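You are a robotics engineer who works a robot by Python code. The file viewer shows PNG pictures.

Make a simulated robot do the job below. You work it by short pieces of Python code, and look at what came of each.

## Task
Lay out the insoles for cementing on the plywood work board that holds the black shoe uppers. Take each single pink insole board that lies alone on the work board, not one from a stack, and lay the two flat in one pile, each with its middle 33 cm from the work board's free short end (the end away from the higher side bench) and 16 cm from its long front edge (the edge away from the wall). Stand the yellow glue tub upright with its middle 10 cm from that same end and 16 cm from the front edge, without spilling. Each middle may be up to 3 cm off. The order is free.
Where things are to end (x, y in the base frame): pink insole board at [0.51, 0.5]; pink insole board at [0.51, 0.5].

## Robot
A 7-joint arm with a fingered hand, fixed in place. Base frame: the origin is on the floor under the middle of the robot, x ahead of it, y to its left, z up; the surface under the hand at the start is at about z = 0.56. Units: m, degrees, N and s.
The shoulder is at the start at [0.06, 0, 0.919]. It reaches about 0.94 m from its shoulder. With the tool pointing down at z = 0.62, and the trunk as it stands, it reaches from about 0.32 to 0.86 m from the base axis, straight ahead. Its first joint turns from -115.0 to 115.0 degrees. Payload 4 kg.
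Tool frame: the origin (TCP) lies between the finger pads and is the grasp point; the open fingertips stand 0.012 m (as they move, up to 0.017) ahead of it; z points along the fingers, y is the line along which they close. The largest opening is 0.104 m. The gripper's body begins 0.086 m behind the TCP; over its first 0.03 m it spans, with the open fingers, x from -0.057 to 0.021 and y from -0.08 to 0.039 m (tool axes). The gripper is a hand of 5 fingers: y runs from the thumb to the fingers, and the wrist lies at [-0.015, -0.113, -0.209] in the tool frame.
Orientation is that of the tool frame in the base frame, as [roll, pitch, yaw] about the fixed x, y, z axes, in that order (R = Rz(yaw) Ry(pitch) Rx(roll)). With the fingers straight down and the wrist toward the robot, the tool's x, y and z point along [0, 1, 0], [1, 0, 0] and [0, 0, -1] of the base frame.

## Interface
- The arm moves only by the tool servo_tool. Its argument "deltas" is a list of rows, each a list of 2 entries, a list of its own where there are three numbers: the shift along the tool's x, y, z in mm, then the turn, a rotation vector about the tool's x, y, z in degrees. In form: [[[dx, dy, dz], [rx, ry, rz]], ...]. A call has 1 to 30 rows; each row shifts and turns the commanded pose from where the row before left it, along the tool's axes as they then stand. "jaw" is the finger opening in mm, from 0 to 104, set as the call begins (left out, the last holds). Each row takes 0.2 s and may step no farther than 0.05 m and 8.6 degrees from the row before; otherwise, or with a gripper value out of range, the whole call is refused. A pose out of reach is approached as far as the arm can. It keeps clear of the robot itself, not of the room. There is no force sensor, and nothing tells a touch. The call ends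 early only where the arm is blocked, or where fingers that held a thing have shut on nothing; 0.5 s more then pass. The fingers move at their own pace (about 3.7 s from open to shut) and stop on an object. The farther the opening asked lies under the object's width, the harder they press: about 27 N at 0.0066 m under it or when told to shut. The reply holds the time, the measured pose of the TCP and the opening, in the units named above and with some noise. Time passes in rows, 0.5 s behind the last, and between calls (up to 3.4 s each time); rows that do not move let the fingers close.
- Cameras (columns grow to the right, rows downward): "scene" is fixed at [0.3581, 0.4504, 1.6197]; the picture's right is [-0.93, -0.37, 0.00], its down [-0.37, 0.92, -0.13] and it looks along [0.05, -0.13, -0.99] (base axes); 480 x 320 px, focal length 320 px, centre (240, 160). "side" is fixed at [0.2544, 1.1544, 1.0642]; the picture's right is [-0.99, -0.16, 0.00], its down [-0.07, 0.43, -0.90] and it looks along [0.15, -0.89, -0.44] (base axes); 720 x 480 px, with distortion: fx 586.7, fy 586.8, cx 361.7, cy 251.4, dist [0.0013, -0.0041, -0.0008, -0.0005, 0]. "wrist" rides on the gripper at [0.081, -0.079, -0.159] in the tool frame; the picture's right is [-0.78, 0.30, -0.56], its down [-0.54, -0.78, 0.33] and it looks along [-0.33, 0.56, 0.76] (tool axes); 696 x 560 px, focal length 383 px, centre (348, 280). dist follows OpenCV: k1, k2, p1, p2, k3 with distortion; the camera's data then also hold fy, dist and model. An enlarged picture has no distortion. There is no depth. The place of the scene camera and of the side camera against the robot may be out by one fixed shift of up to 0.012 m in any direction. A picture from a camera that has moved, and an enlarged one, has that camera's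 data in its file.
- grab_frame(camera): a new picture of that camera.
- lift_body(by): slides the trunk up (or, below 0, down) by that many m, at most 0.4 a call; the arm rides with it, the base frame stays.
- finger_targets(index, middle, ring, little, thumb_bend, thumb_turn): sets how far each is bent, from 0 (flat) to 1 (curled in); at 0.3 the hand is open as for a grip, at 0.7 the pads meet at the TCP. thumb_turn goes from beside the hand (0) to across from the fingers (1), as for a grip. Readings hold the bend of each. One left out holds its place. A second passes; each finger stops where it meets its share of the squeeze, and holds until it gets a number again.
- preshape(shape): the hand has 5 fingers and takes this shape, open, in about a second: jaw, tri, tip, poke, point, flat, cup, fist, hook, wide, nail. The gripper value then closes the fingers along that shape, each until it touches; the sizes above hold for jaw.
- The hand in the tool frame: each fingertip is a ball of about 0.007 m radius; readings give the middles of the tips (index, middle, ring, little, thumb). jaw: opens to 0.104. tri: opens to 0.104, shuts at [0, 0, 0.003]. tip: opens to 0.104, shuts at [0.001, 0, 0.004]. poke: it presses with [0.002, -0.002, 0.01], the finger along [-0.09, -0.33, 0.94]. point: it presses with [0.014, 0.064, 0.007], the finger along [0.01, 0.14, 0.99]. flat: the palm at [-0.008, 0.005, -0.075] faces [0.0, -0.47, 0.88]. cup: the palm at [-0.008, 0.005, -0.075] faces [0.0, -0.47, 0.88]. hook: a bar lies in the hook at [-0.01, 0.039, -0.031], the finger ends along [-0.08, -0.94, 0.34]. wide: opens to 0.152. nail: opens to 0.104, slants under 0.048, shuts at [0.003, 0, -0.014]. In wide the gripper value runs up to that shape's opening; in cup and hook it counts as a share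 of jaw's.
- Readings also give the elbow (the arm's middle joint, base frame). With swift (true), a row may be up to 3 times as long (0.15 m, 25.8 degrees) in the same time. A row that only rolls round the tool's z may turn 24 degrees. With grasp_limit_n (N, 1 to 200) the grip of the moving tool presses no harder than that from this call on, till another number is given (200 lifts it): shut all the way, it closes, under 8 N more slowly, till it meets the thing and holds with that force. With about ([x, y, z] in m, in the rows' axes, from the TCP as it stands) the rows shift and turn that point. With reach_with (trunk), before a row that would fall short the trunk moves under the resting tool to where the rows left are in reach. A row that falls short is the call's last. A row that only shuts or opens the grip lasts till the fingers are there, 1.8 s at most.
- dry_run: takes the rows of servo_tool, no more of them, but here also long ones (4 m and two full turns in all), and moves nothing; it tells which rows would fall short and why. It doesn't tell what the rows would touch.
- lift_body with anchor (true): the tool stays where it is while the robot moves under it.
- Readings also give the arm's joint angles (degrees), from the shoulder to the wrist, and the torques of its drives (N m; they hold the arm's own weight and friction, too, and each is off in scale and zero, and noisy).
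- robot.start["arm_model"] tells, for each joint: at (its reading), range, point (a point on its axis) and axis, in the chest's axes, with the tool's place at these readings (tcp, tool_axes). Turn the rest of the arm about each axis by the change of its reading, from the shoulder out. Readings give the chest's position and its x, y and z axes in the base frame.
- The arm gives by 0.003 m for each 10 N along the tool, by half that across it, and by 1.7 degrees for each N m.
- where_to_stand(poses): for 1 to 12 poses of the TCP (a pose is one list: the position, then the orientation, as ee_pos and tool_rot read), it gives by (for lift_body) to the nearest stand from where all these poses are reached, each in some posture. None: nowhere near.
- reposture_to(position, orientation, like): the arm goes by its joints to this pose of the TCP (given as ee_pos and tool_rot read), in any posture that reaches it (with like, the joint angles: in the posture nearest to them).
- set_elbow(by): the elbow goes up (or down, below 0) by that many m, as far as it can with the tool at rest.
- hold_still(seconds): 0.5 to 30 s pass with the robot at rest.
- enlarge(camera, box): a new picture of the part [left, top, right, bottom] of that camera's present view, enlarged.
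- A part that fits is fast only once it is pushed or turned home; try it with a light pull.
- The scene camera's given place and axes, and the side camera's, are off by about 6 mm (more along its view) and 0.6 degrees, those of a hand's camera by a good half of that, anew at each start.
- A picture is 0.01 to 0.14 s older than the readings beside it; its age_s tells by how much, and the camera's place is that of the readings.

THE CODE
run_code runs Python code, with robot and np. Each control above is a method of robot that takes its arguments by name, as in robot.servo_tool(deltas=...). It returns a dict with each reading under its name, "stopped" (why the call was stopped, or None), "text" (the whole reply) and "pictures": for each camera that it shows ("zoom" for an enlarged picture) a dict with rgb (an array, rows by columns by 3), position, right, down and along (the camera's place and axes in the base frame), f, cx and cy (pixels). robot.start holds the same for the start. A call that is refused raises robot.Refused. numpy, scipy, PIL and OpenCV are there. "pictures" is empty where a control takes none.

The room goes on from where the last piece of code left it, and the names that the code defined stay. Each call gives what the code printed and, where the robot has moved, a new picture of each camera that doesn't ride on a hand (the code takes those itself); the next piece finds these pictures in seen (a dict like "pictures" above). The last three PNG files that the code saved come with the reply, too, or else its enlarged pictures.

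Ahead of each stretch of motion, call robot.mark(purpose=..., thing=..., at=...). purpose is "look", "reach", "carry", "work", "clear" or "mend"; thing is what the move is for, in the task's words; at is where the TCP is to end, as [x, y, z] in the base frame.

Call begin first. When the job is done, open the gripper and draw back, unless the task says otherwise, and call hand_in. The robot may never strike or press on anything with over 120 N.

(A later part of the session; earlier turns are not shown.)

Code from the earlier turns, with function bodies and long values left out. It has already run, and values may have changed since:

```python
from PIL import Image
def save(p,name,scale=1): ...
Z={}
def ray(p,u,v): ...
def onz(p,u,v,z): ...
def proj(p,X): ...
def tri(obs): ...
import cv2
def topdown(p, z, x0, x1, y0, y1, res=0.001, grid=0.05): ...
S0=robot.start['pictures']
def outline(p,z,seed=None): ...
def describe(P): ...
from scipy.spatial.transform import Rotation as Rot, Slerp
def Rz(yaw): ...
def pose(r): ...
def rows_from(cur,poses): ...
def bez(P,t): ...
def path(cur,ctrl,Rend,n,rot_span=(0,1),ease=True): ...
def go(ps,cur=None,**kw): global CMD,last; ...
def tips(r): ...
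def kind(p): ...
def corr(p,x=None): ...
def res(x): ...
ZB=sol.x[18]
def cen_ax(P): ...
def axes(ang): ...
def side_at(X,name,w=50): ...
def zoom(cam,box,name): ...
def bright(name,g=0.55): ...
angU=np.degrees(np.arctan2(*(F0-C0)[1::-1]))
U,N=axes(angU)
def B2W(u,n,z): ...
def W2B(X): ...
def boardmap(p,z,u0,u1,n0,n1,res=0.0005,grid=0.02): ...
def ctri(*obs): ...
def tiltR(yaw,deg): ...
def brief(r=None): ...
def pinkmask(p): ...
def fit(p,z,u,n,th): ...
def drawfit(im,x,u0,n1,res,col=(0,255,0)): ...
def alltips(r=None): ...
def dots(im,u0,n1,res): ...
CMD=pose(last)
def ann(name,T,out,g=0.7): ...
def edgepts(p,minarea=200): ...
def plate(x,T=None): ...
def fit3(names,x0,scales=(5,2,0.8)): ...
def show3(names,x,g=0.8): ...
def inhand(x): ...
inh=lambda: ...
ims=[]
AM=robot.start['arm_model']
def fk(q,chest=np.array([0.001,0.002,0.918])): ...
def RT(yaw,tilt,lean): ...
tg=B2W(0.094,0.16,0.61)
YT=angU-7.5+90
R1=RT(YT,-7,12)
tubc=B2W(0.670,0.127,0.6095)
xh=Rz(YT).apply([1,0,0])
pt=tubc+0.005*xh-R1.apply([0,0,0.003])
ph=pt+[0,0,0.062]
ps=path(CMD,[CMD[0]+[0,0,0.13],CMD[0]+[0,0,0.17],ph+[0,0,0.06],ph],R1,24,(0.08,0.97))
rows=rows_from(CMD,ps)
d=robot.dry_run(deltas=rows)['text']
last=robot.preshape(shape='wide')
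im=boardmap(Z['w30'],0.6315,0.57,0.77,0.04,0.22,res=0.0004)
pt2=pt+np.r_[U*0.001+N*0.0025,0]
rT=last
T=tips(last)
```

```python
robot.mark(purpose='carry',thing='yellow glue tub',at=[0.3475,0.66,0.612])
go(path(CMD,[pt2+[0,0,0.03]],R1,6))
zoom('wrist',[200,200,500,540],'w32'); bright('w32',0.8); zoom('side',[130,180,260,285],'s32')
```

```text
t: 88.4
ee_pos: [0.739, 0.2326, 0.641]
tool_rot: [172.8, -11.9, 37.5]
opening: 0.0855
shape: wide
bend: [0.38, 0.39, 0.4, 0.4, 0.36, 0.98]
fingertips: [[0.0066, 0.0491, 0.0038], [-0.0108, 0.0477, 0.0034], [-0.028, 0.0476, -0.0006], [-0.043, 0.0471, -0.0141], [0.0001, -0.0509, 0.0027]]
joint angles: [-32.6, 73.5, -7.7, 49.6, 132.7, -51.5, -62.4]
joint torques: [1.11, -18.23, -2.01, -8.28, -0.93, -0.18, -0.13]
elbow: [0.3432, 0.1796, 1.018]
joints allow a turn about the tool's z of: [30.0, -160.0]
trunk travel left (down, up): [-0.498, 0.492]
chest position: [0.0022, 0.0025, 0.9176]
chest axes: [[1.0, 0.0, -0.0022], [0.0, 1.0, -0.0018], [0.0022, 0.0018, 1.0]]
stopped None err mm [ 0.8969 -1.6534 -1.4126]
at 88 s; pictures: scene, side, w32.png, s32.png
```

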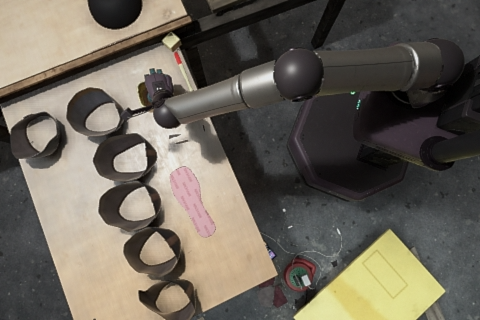

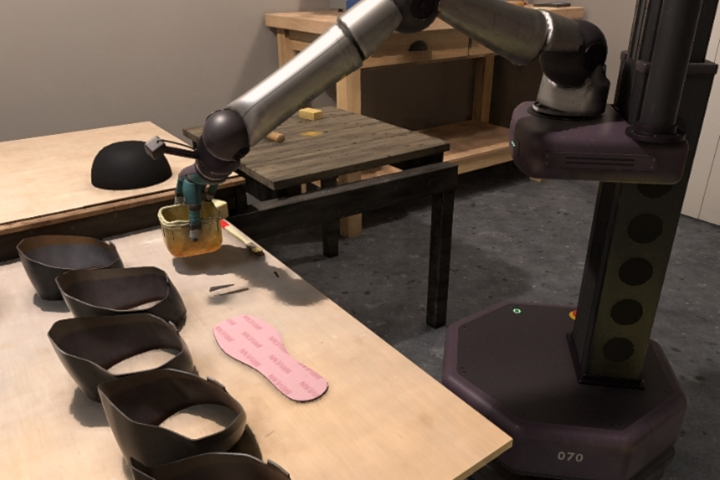

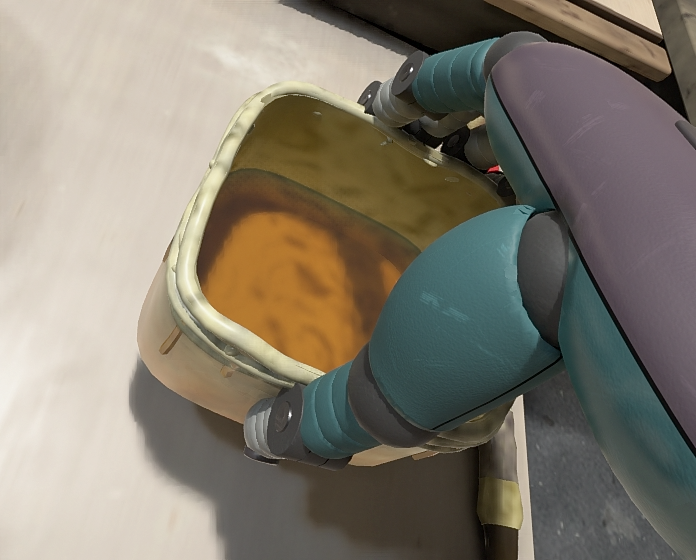

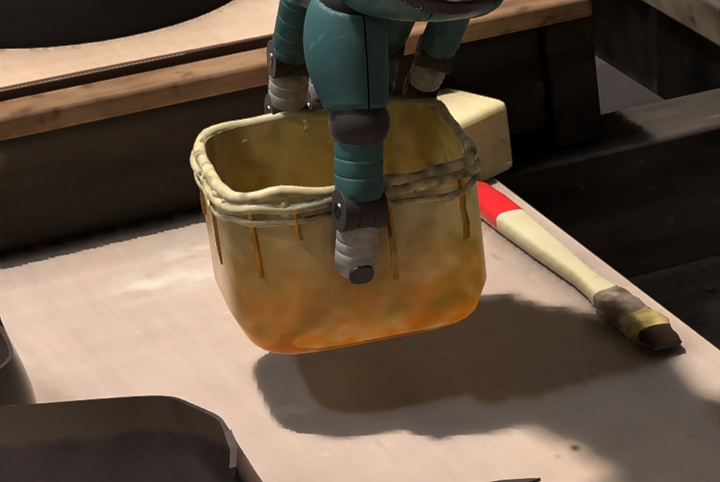

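```python
pTm,RTm=pose(rT)
relT=RTm.inv().apply(B2W(0.6705,0.1285,0.6095)-pTm); print(relT)
tgt=B2W(0.094,0.160,0.6095)
for yawE in (64,75,85):
    R2=RT(yawE,-7,12); pe=tgt-R2.apply(relT)
    ps=path(CMD,[B2W(0.50,0.10,0.65),B2W(0.22,0.11,0.65),pe+[0,0,0.022]],R2,26)
    print(yawE,robot.dry_run(deltas=rows_from(CMD,ps+[(pe-[0,0,0.003],R2)]))['text'].split('fingertips')[0],round(float(np.linalg.norm(pe+R2.apply([-0.015,-0.113,-0.209])-[0.06,0,0.918])),3))
P=np.array(AM['point']); print(np.linalg.norm(P[3]-P[1]),np.linalg.norm(P[5]-P[3]))
```

```text
[-0.0049 -0.0003  0.001 ]
64 every row is in reach
 0.7
75 every row is in reach
 0.673
85 every row is in reach
 0.65
0.3500786483063485 0.34998955698706213
at 88 s; pictures: scene, side
```

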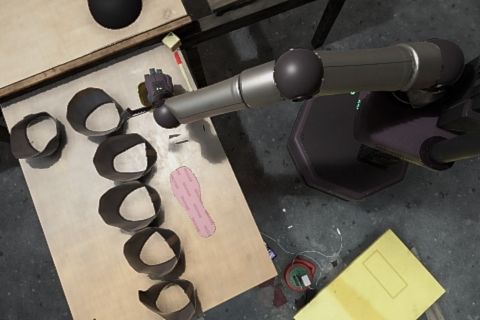

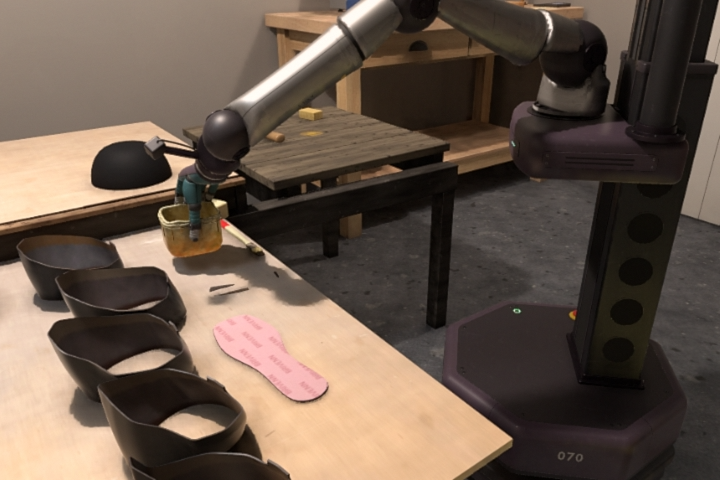

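```python
R2=RT(86,-7,12); pe=tgt-R2.apply(relT)
ps=path(CMD,[B2W(0.50,0.10,0.65),B2W(0.22,0.11,0.65),pe+[0,0,0.020]],R2,26)
rows=rows_from(CMD,ps); print(max(np.linalg.norm(r[0]) for r in rows))
robot.mark(purpose='carry',thing='yellow glue tub',at=pe.round(4).tolist())
go(ps)
zoom('wrist',[200,200,500,540],'w33'); bright('w33',0.8); zoom('side',[250,290,480,480],'s33')
p,R=pose(last); print(W2B(p+R.apply(relT)),p[2]-pTm[2])
```

```text
35.38947727785761
t: 94.1
ee_pos: [0.3471, 0.6646, 0.6304]
tool_rot: [173.3, -12.1, 85.8]
opening: 0.0851
shape: wide
bend: [0.38, 0.39, 0.4, 0.4, 0.37, 0.98]
fingertips: [[0.0066, 0.0491, 0.0038], [-0.0113, 0.0467, 0.0042], [-0.028, 0.0476, -0.0006], [-0.0426, 0.0479, -0.0141], [0.0001, -0.0509, 0.0027]]
joint angles: [-75.9, 75.1, 1.9, 47.4, 122.5, -53.7, -60.5]
joint torques: [1.19, -17.34, -0.32, -8.68, -0.97, -0.03, -0.11]
elbow: [0.1461, 0.3302, 1.0082]
joints allow a turn about the tool's z of: [30.0, -50.0]
trunk travel left (down, up): [-0.498, 0.492]
chest position: [0.0014, 0.0025, 0.9197]
chest axes: [[1.0, 0.0, -0.0007], [0.0, 1.0, -0.0031], [0.0007, 0.0031, 1.0]]
stopped None err mm [-0.8201  0.0777 -1.1154]
[0.0933 0.1595] 0.018899999999999917
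at 94 s; pictures: scene, side, w33.png, s33.png
```

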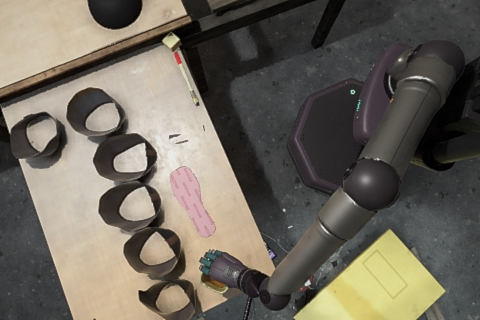

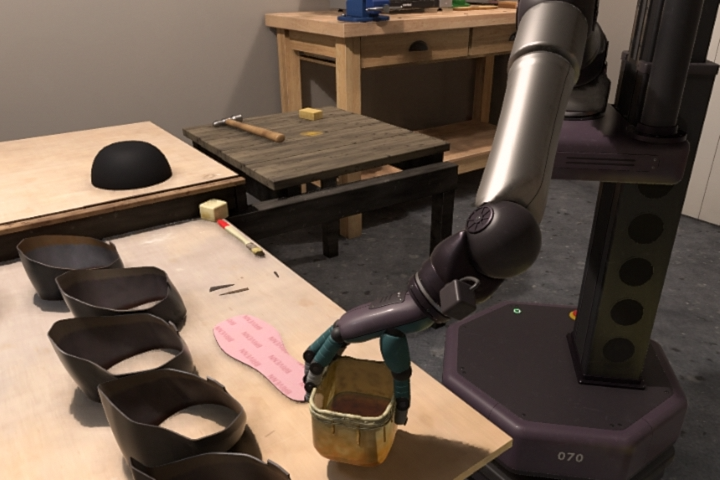

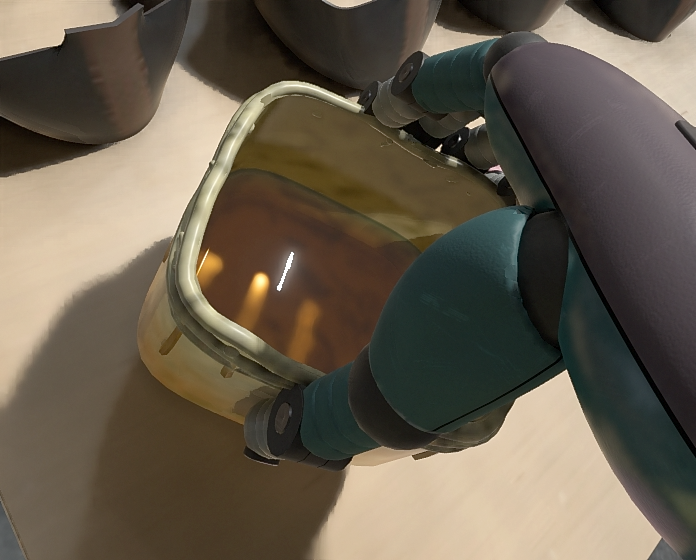

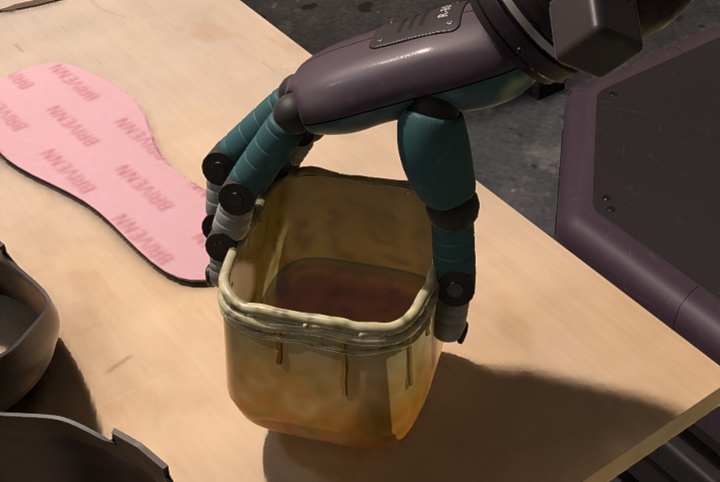

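```python
pd_=pe+[0.0005,0,-0.0008]
go(path(CMD,[pd_],R2,6))
zoom('side',[280,330,450,480],'s34')
assert last['ee_pos'][2]-pTm[2]<0.002
robot.mark(purpose='clear',thing='yellow glue tub',at=pd_.round(4).tolist())
go([CMD],jaw=122)
zoom('wrist',[200,200,500,540],'w35'); bright('w35',0.8); zoom('side',[280,330,450,480],'s35')
```

```text
t: 95.8
ee_pos: [0.3486, 0.6635, 0.6121]
tool_rot: [172.9, -11.9, 85.9]
opening: 0.0851
shape: wide
bend: [0.38, 0.39, 0.4, 0.4, 0.37, 0.98]
fingertips: [[0.0066, 0.0491, 0.0038], [-0.0113, 0.0467, 0.0042], [-0.028, 0.0476, -0.0006], [-0.0426, 0.0479, -0.0141], [0.0001, -0.0509, 0.0027]]
joint angles: [-75.9, 77.9, 2.0, 45.4, 121.8, -53.6, -59.8]
joint torques: [0.19, -14.97, 0.32, -7.59, -0.42, 0.05, -0.17]
elbow: [0.1463, 0.3297, 0.992]
joints allow a turn about the tool's z of: [30.0, -50.0]
trunk travel left (down, up): [-0.498, 0.492]
chest position: [0.0011, 0.002, 0.9198]
chest axes: [[1.0, 0.0, -0.0005], [0.0, 1.0, -0.0027], [0.0005, 0.0027, 1.0]]
stopped None err mm [ 0.1799 -1.0223  1.3846]
t: 97.4
ee_pos: [0.3478, 0.6642, 0.6086]
tool_rot: [173.1, -11.9, 86.0]
opening: 0.1223
shape: wide
bend: [0.25, 0.25, 0.24, 0.21, 0.0, 0.99]
fingertips: [[0.0065, 0.0678, -0.0016], [-0.0109, 0.0683, -0.001], [-0.0281, 0.0679, -0.0051], [-0.0436, 0.064, -0.0247], [0.0006, -0.0675, -0.0026]]
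joint angles: [-75.9, 78.0, 2.0, 45.5, 121.7, -53.4, -59.5]
joint torques: [0.24, -17.19, -0.37, -8.29, -0.71, -0.17, -0.1]
elbow: [0.1442, 0.332, 0.9909]
joints allow a turn about the tool's z of: [30.0, -50.0]
trunk travel left (down, up): [-0.498, 0.492]
chest position: [0.0013, 0.0023, 0.9197]
chest axes: [[1.0, 0.0, -0.0006], [0.0, 1.0, -0.003], [0.0006, 0.003, 1.0]]
stopped None err mm [-0.6201 -0.3223 -2.1154]
at 97 s; pictures: scene, side, s34.png, w35.png, s35.png
```

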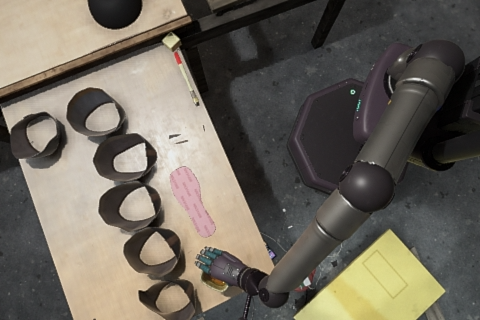

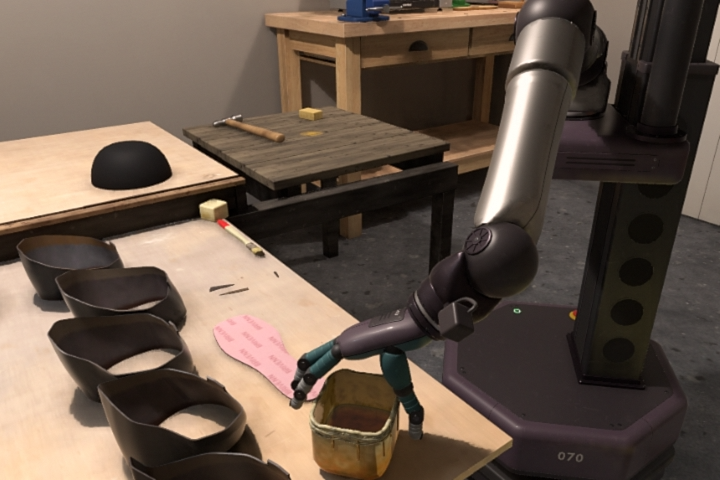

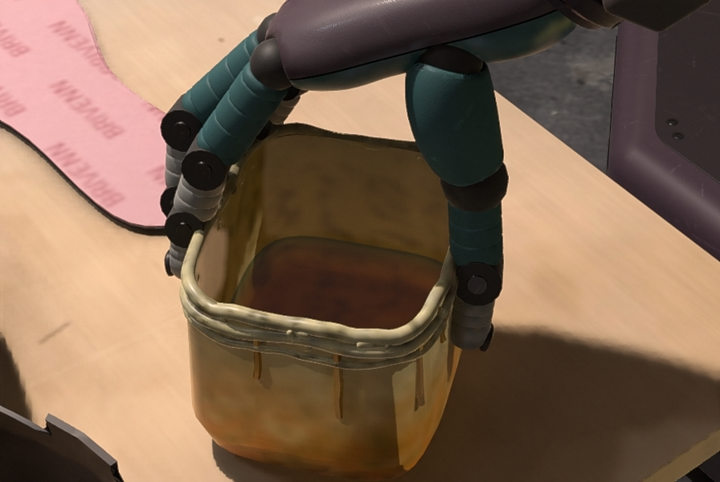

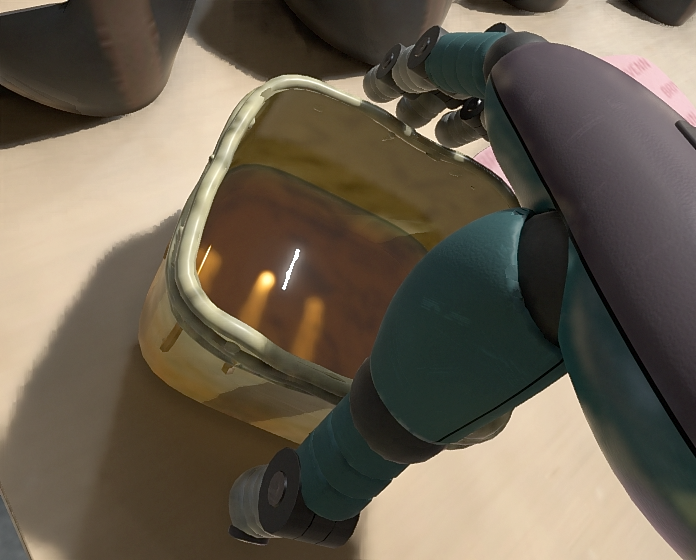

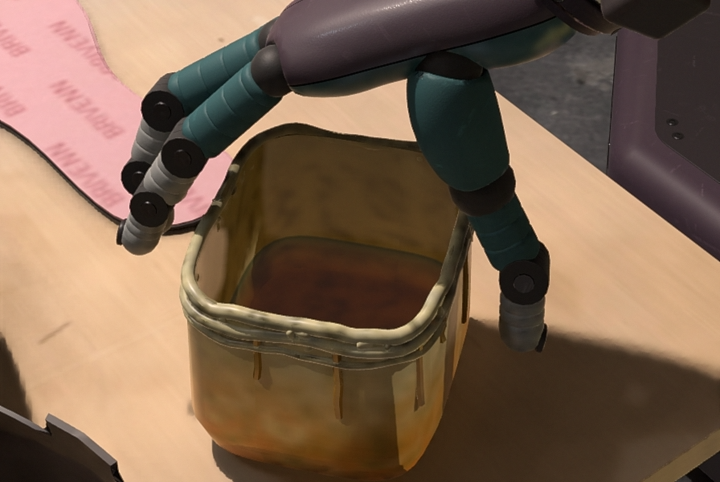

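```python
pend=np.array([0.31,0.50,0.80])
ps=path(CMD,[CMD[0]+[0,0,0.10],CMD[0]+[0,0,0.16],pend],R2,13)
d=robot.dry_run(deltas=rows_from(CMD,ps))['text']; assert d.startswith('every row'),d
robot.mark(purpose='clear',thing='yellow glue tub',at=pend.tolist())
go(ps)
zoom('scene',[120,150,290,320],'cF'); zoom('side',[200,300,350,415],'sF')
a=drawfit(boardmap(Z['cF'],ZB+0.0046,-0.04,0.48,-0.02,0.26,res=0.0005),np.array([0.329,0.16,3.2]),-0.04,0.26,0.0005)
b=boardmap(Z['cF'],0.6315,-0.04,0.48,0.06,0.26,res=0.0005); cv2.circle(b,(int((0.094+0.04)/0.0005),int((0.26-0.16)/0.0005)),5,(255,0,0),-1)
Image.fromarray(np.vstack([a,b])).save('fin.png')
f=robot.grab_frame(camera='scene')['pictures']['scene']
Image.fromarray(np.hstack([S0['scene']['rgb'][:,:300],f['rgb'][:,:300]]).astype(np.uint8)).resize((1200,640),Image.LANCZOS).save('cmp.png')
```

```text
t: 100.6
ee_pos: [0.3103, 0.5006, 0.7986]
tool_rot: [173.1, -11.9, 86.0]
opening: 0.1222
shape: wide
bend: [0.25, 0.25, 0.24, 0.21, 0.01, 0.98]
fingertips: [[0.0065, 0.0678, -0.0016], [-0.0109, 0.0683, -0.001], [-0.0281, 0.0679, -0.0051], [-0.0436, 0.064, -0.0247], [0.0006, -0.0675, -0.0026]]
joint angles: [-75.7, 34.1, 1.3, 95.4, 119.1, -50.0, -53.3]
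joint torques: [0.48, -11.46, 0.28, -6.82, -0.61, -0.29, -0.12]
elbow: [0.1075, 0.1891, 1.211]
joints allow a turn about the tool's z of: [270.0, -270.0]
trunk travel left (down, up): [-0.498, 0.492]
chest position: [0.0002, 0.0023, 0.9173]
chest axes: [[1.0, 0.0, -0.0005], [0.0, 1.0, -0.0022], [0.0005, 0.0022, 1.0]]
stopped None err mm [ 0.3  0.6 -1.4]
at 101 s; pictures: scene, side, sF.png, fin.png, cmp.png
```

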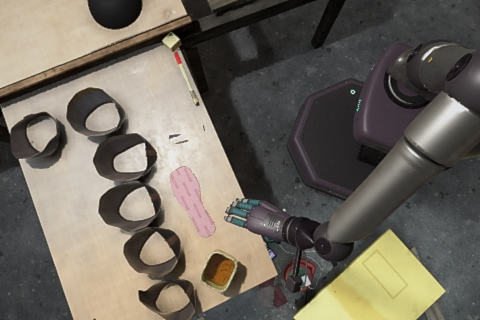

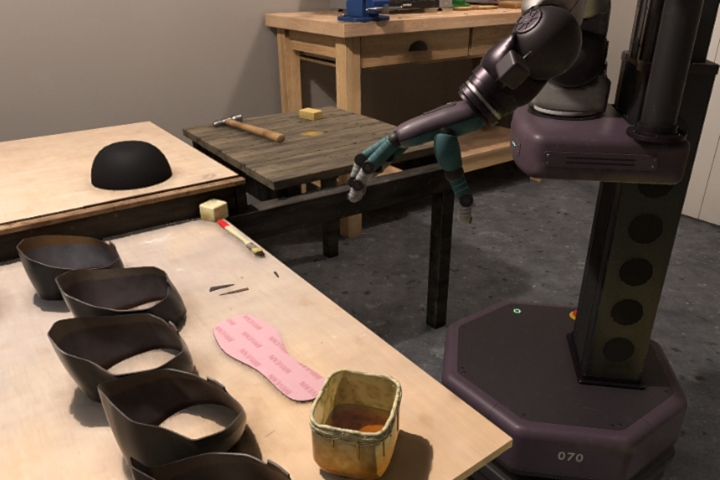

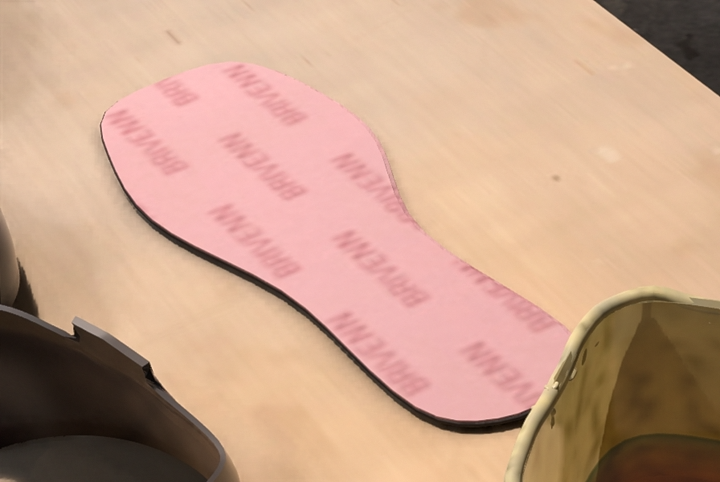

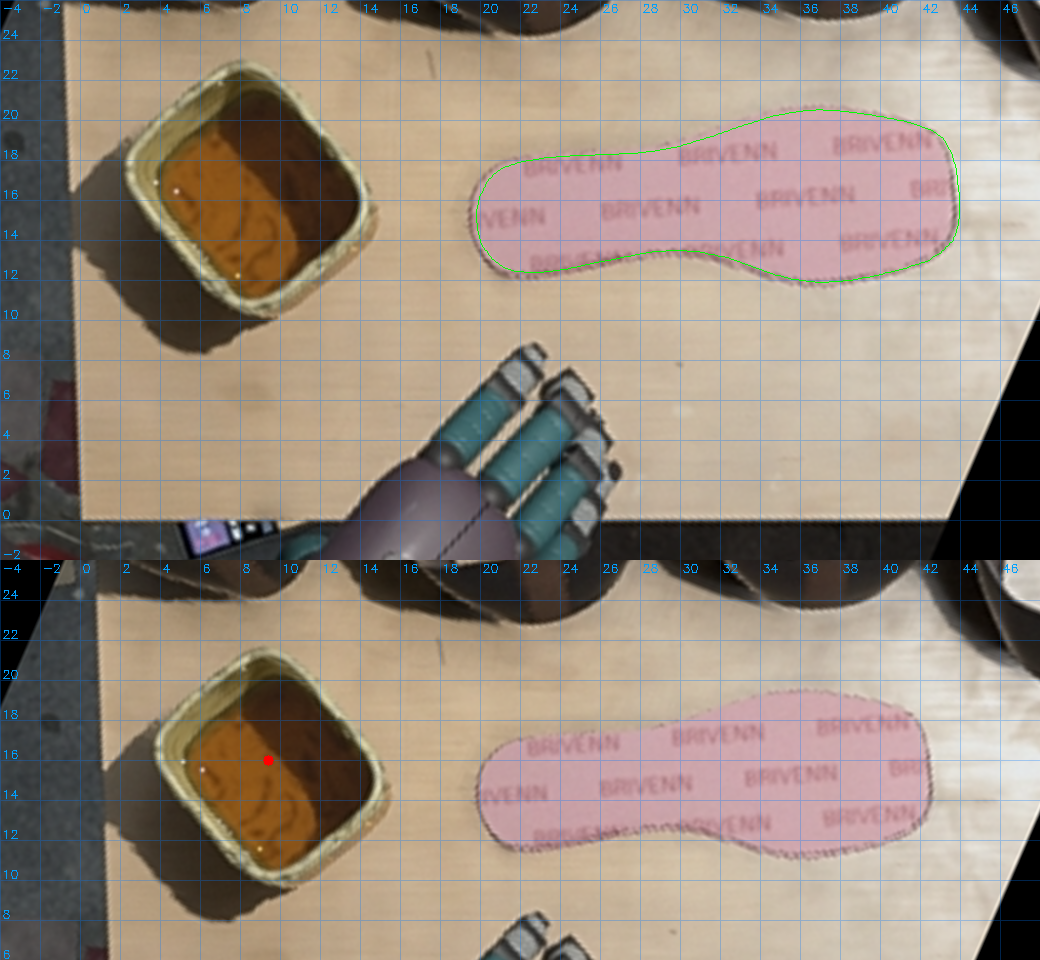

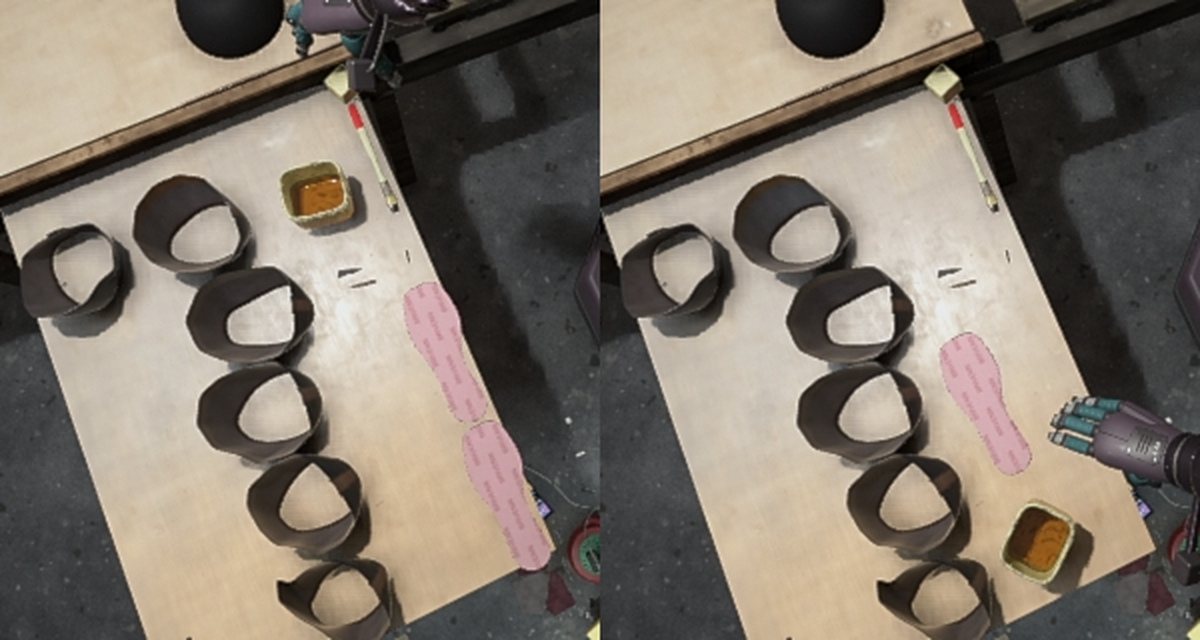

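Request:
hand_in()

```text
Handed in.
```

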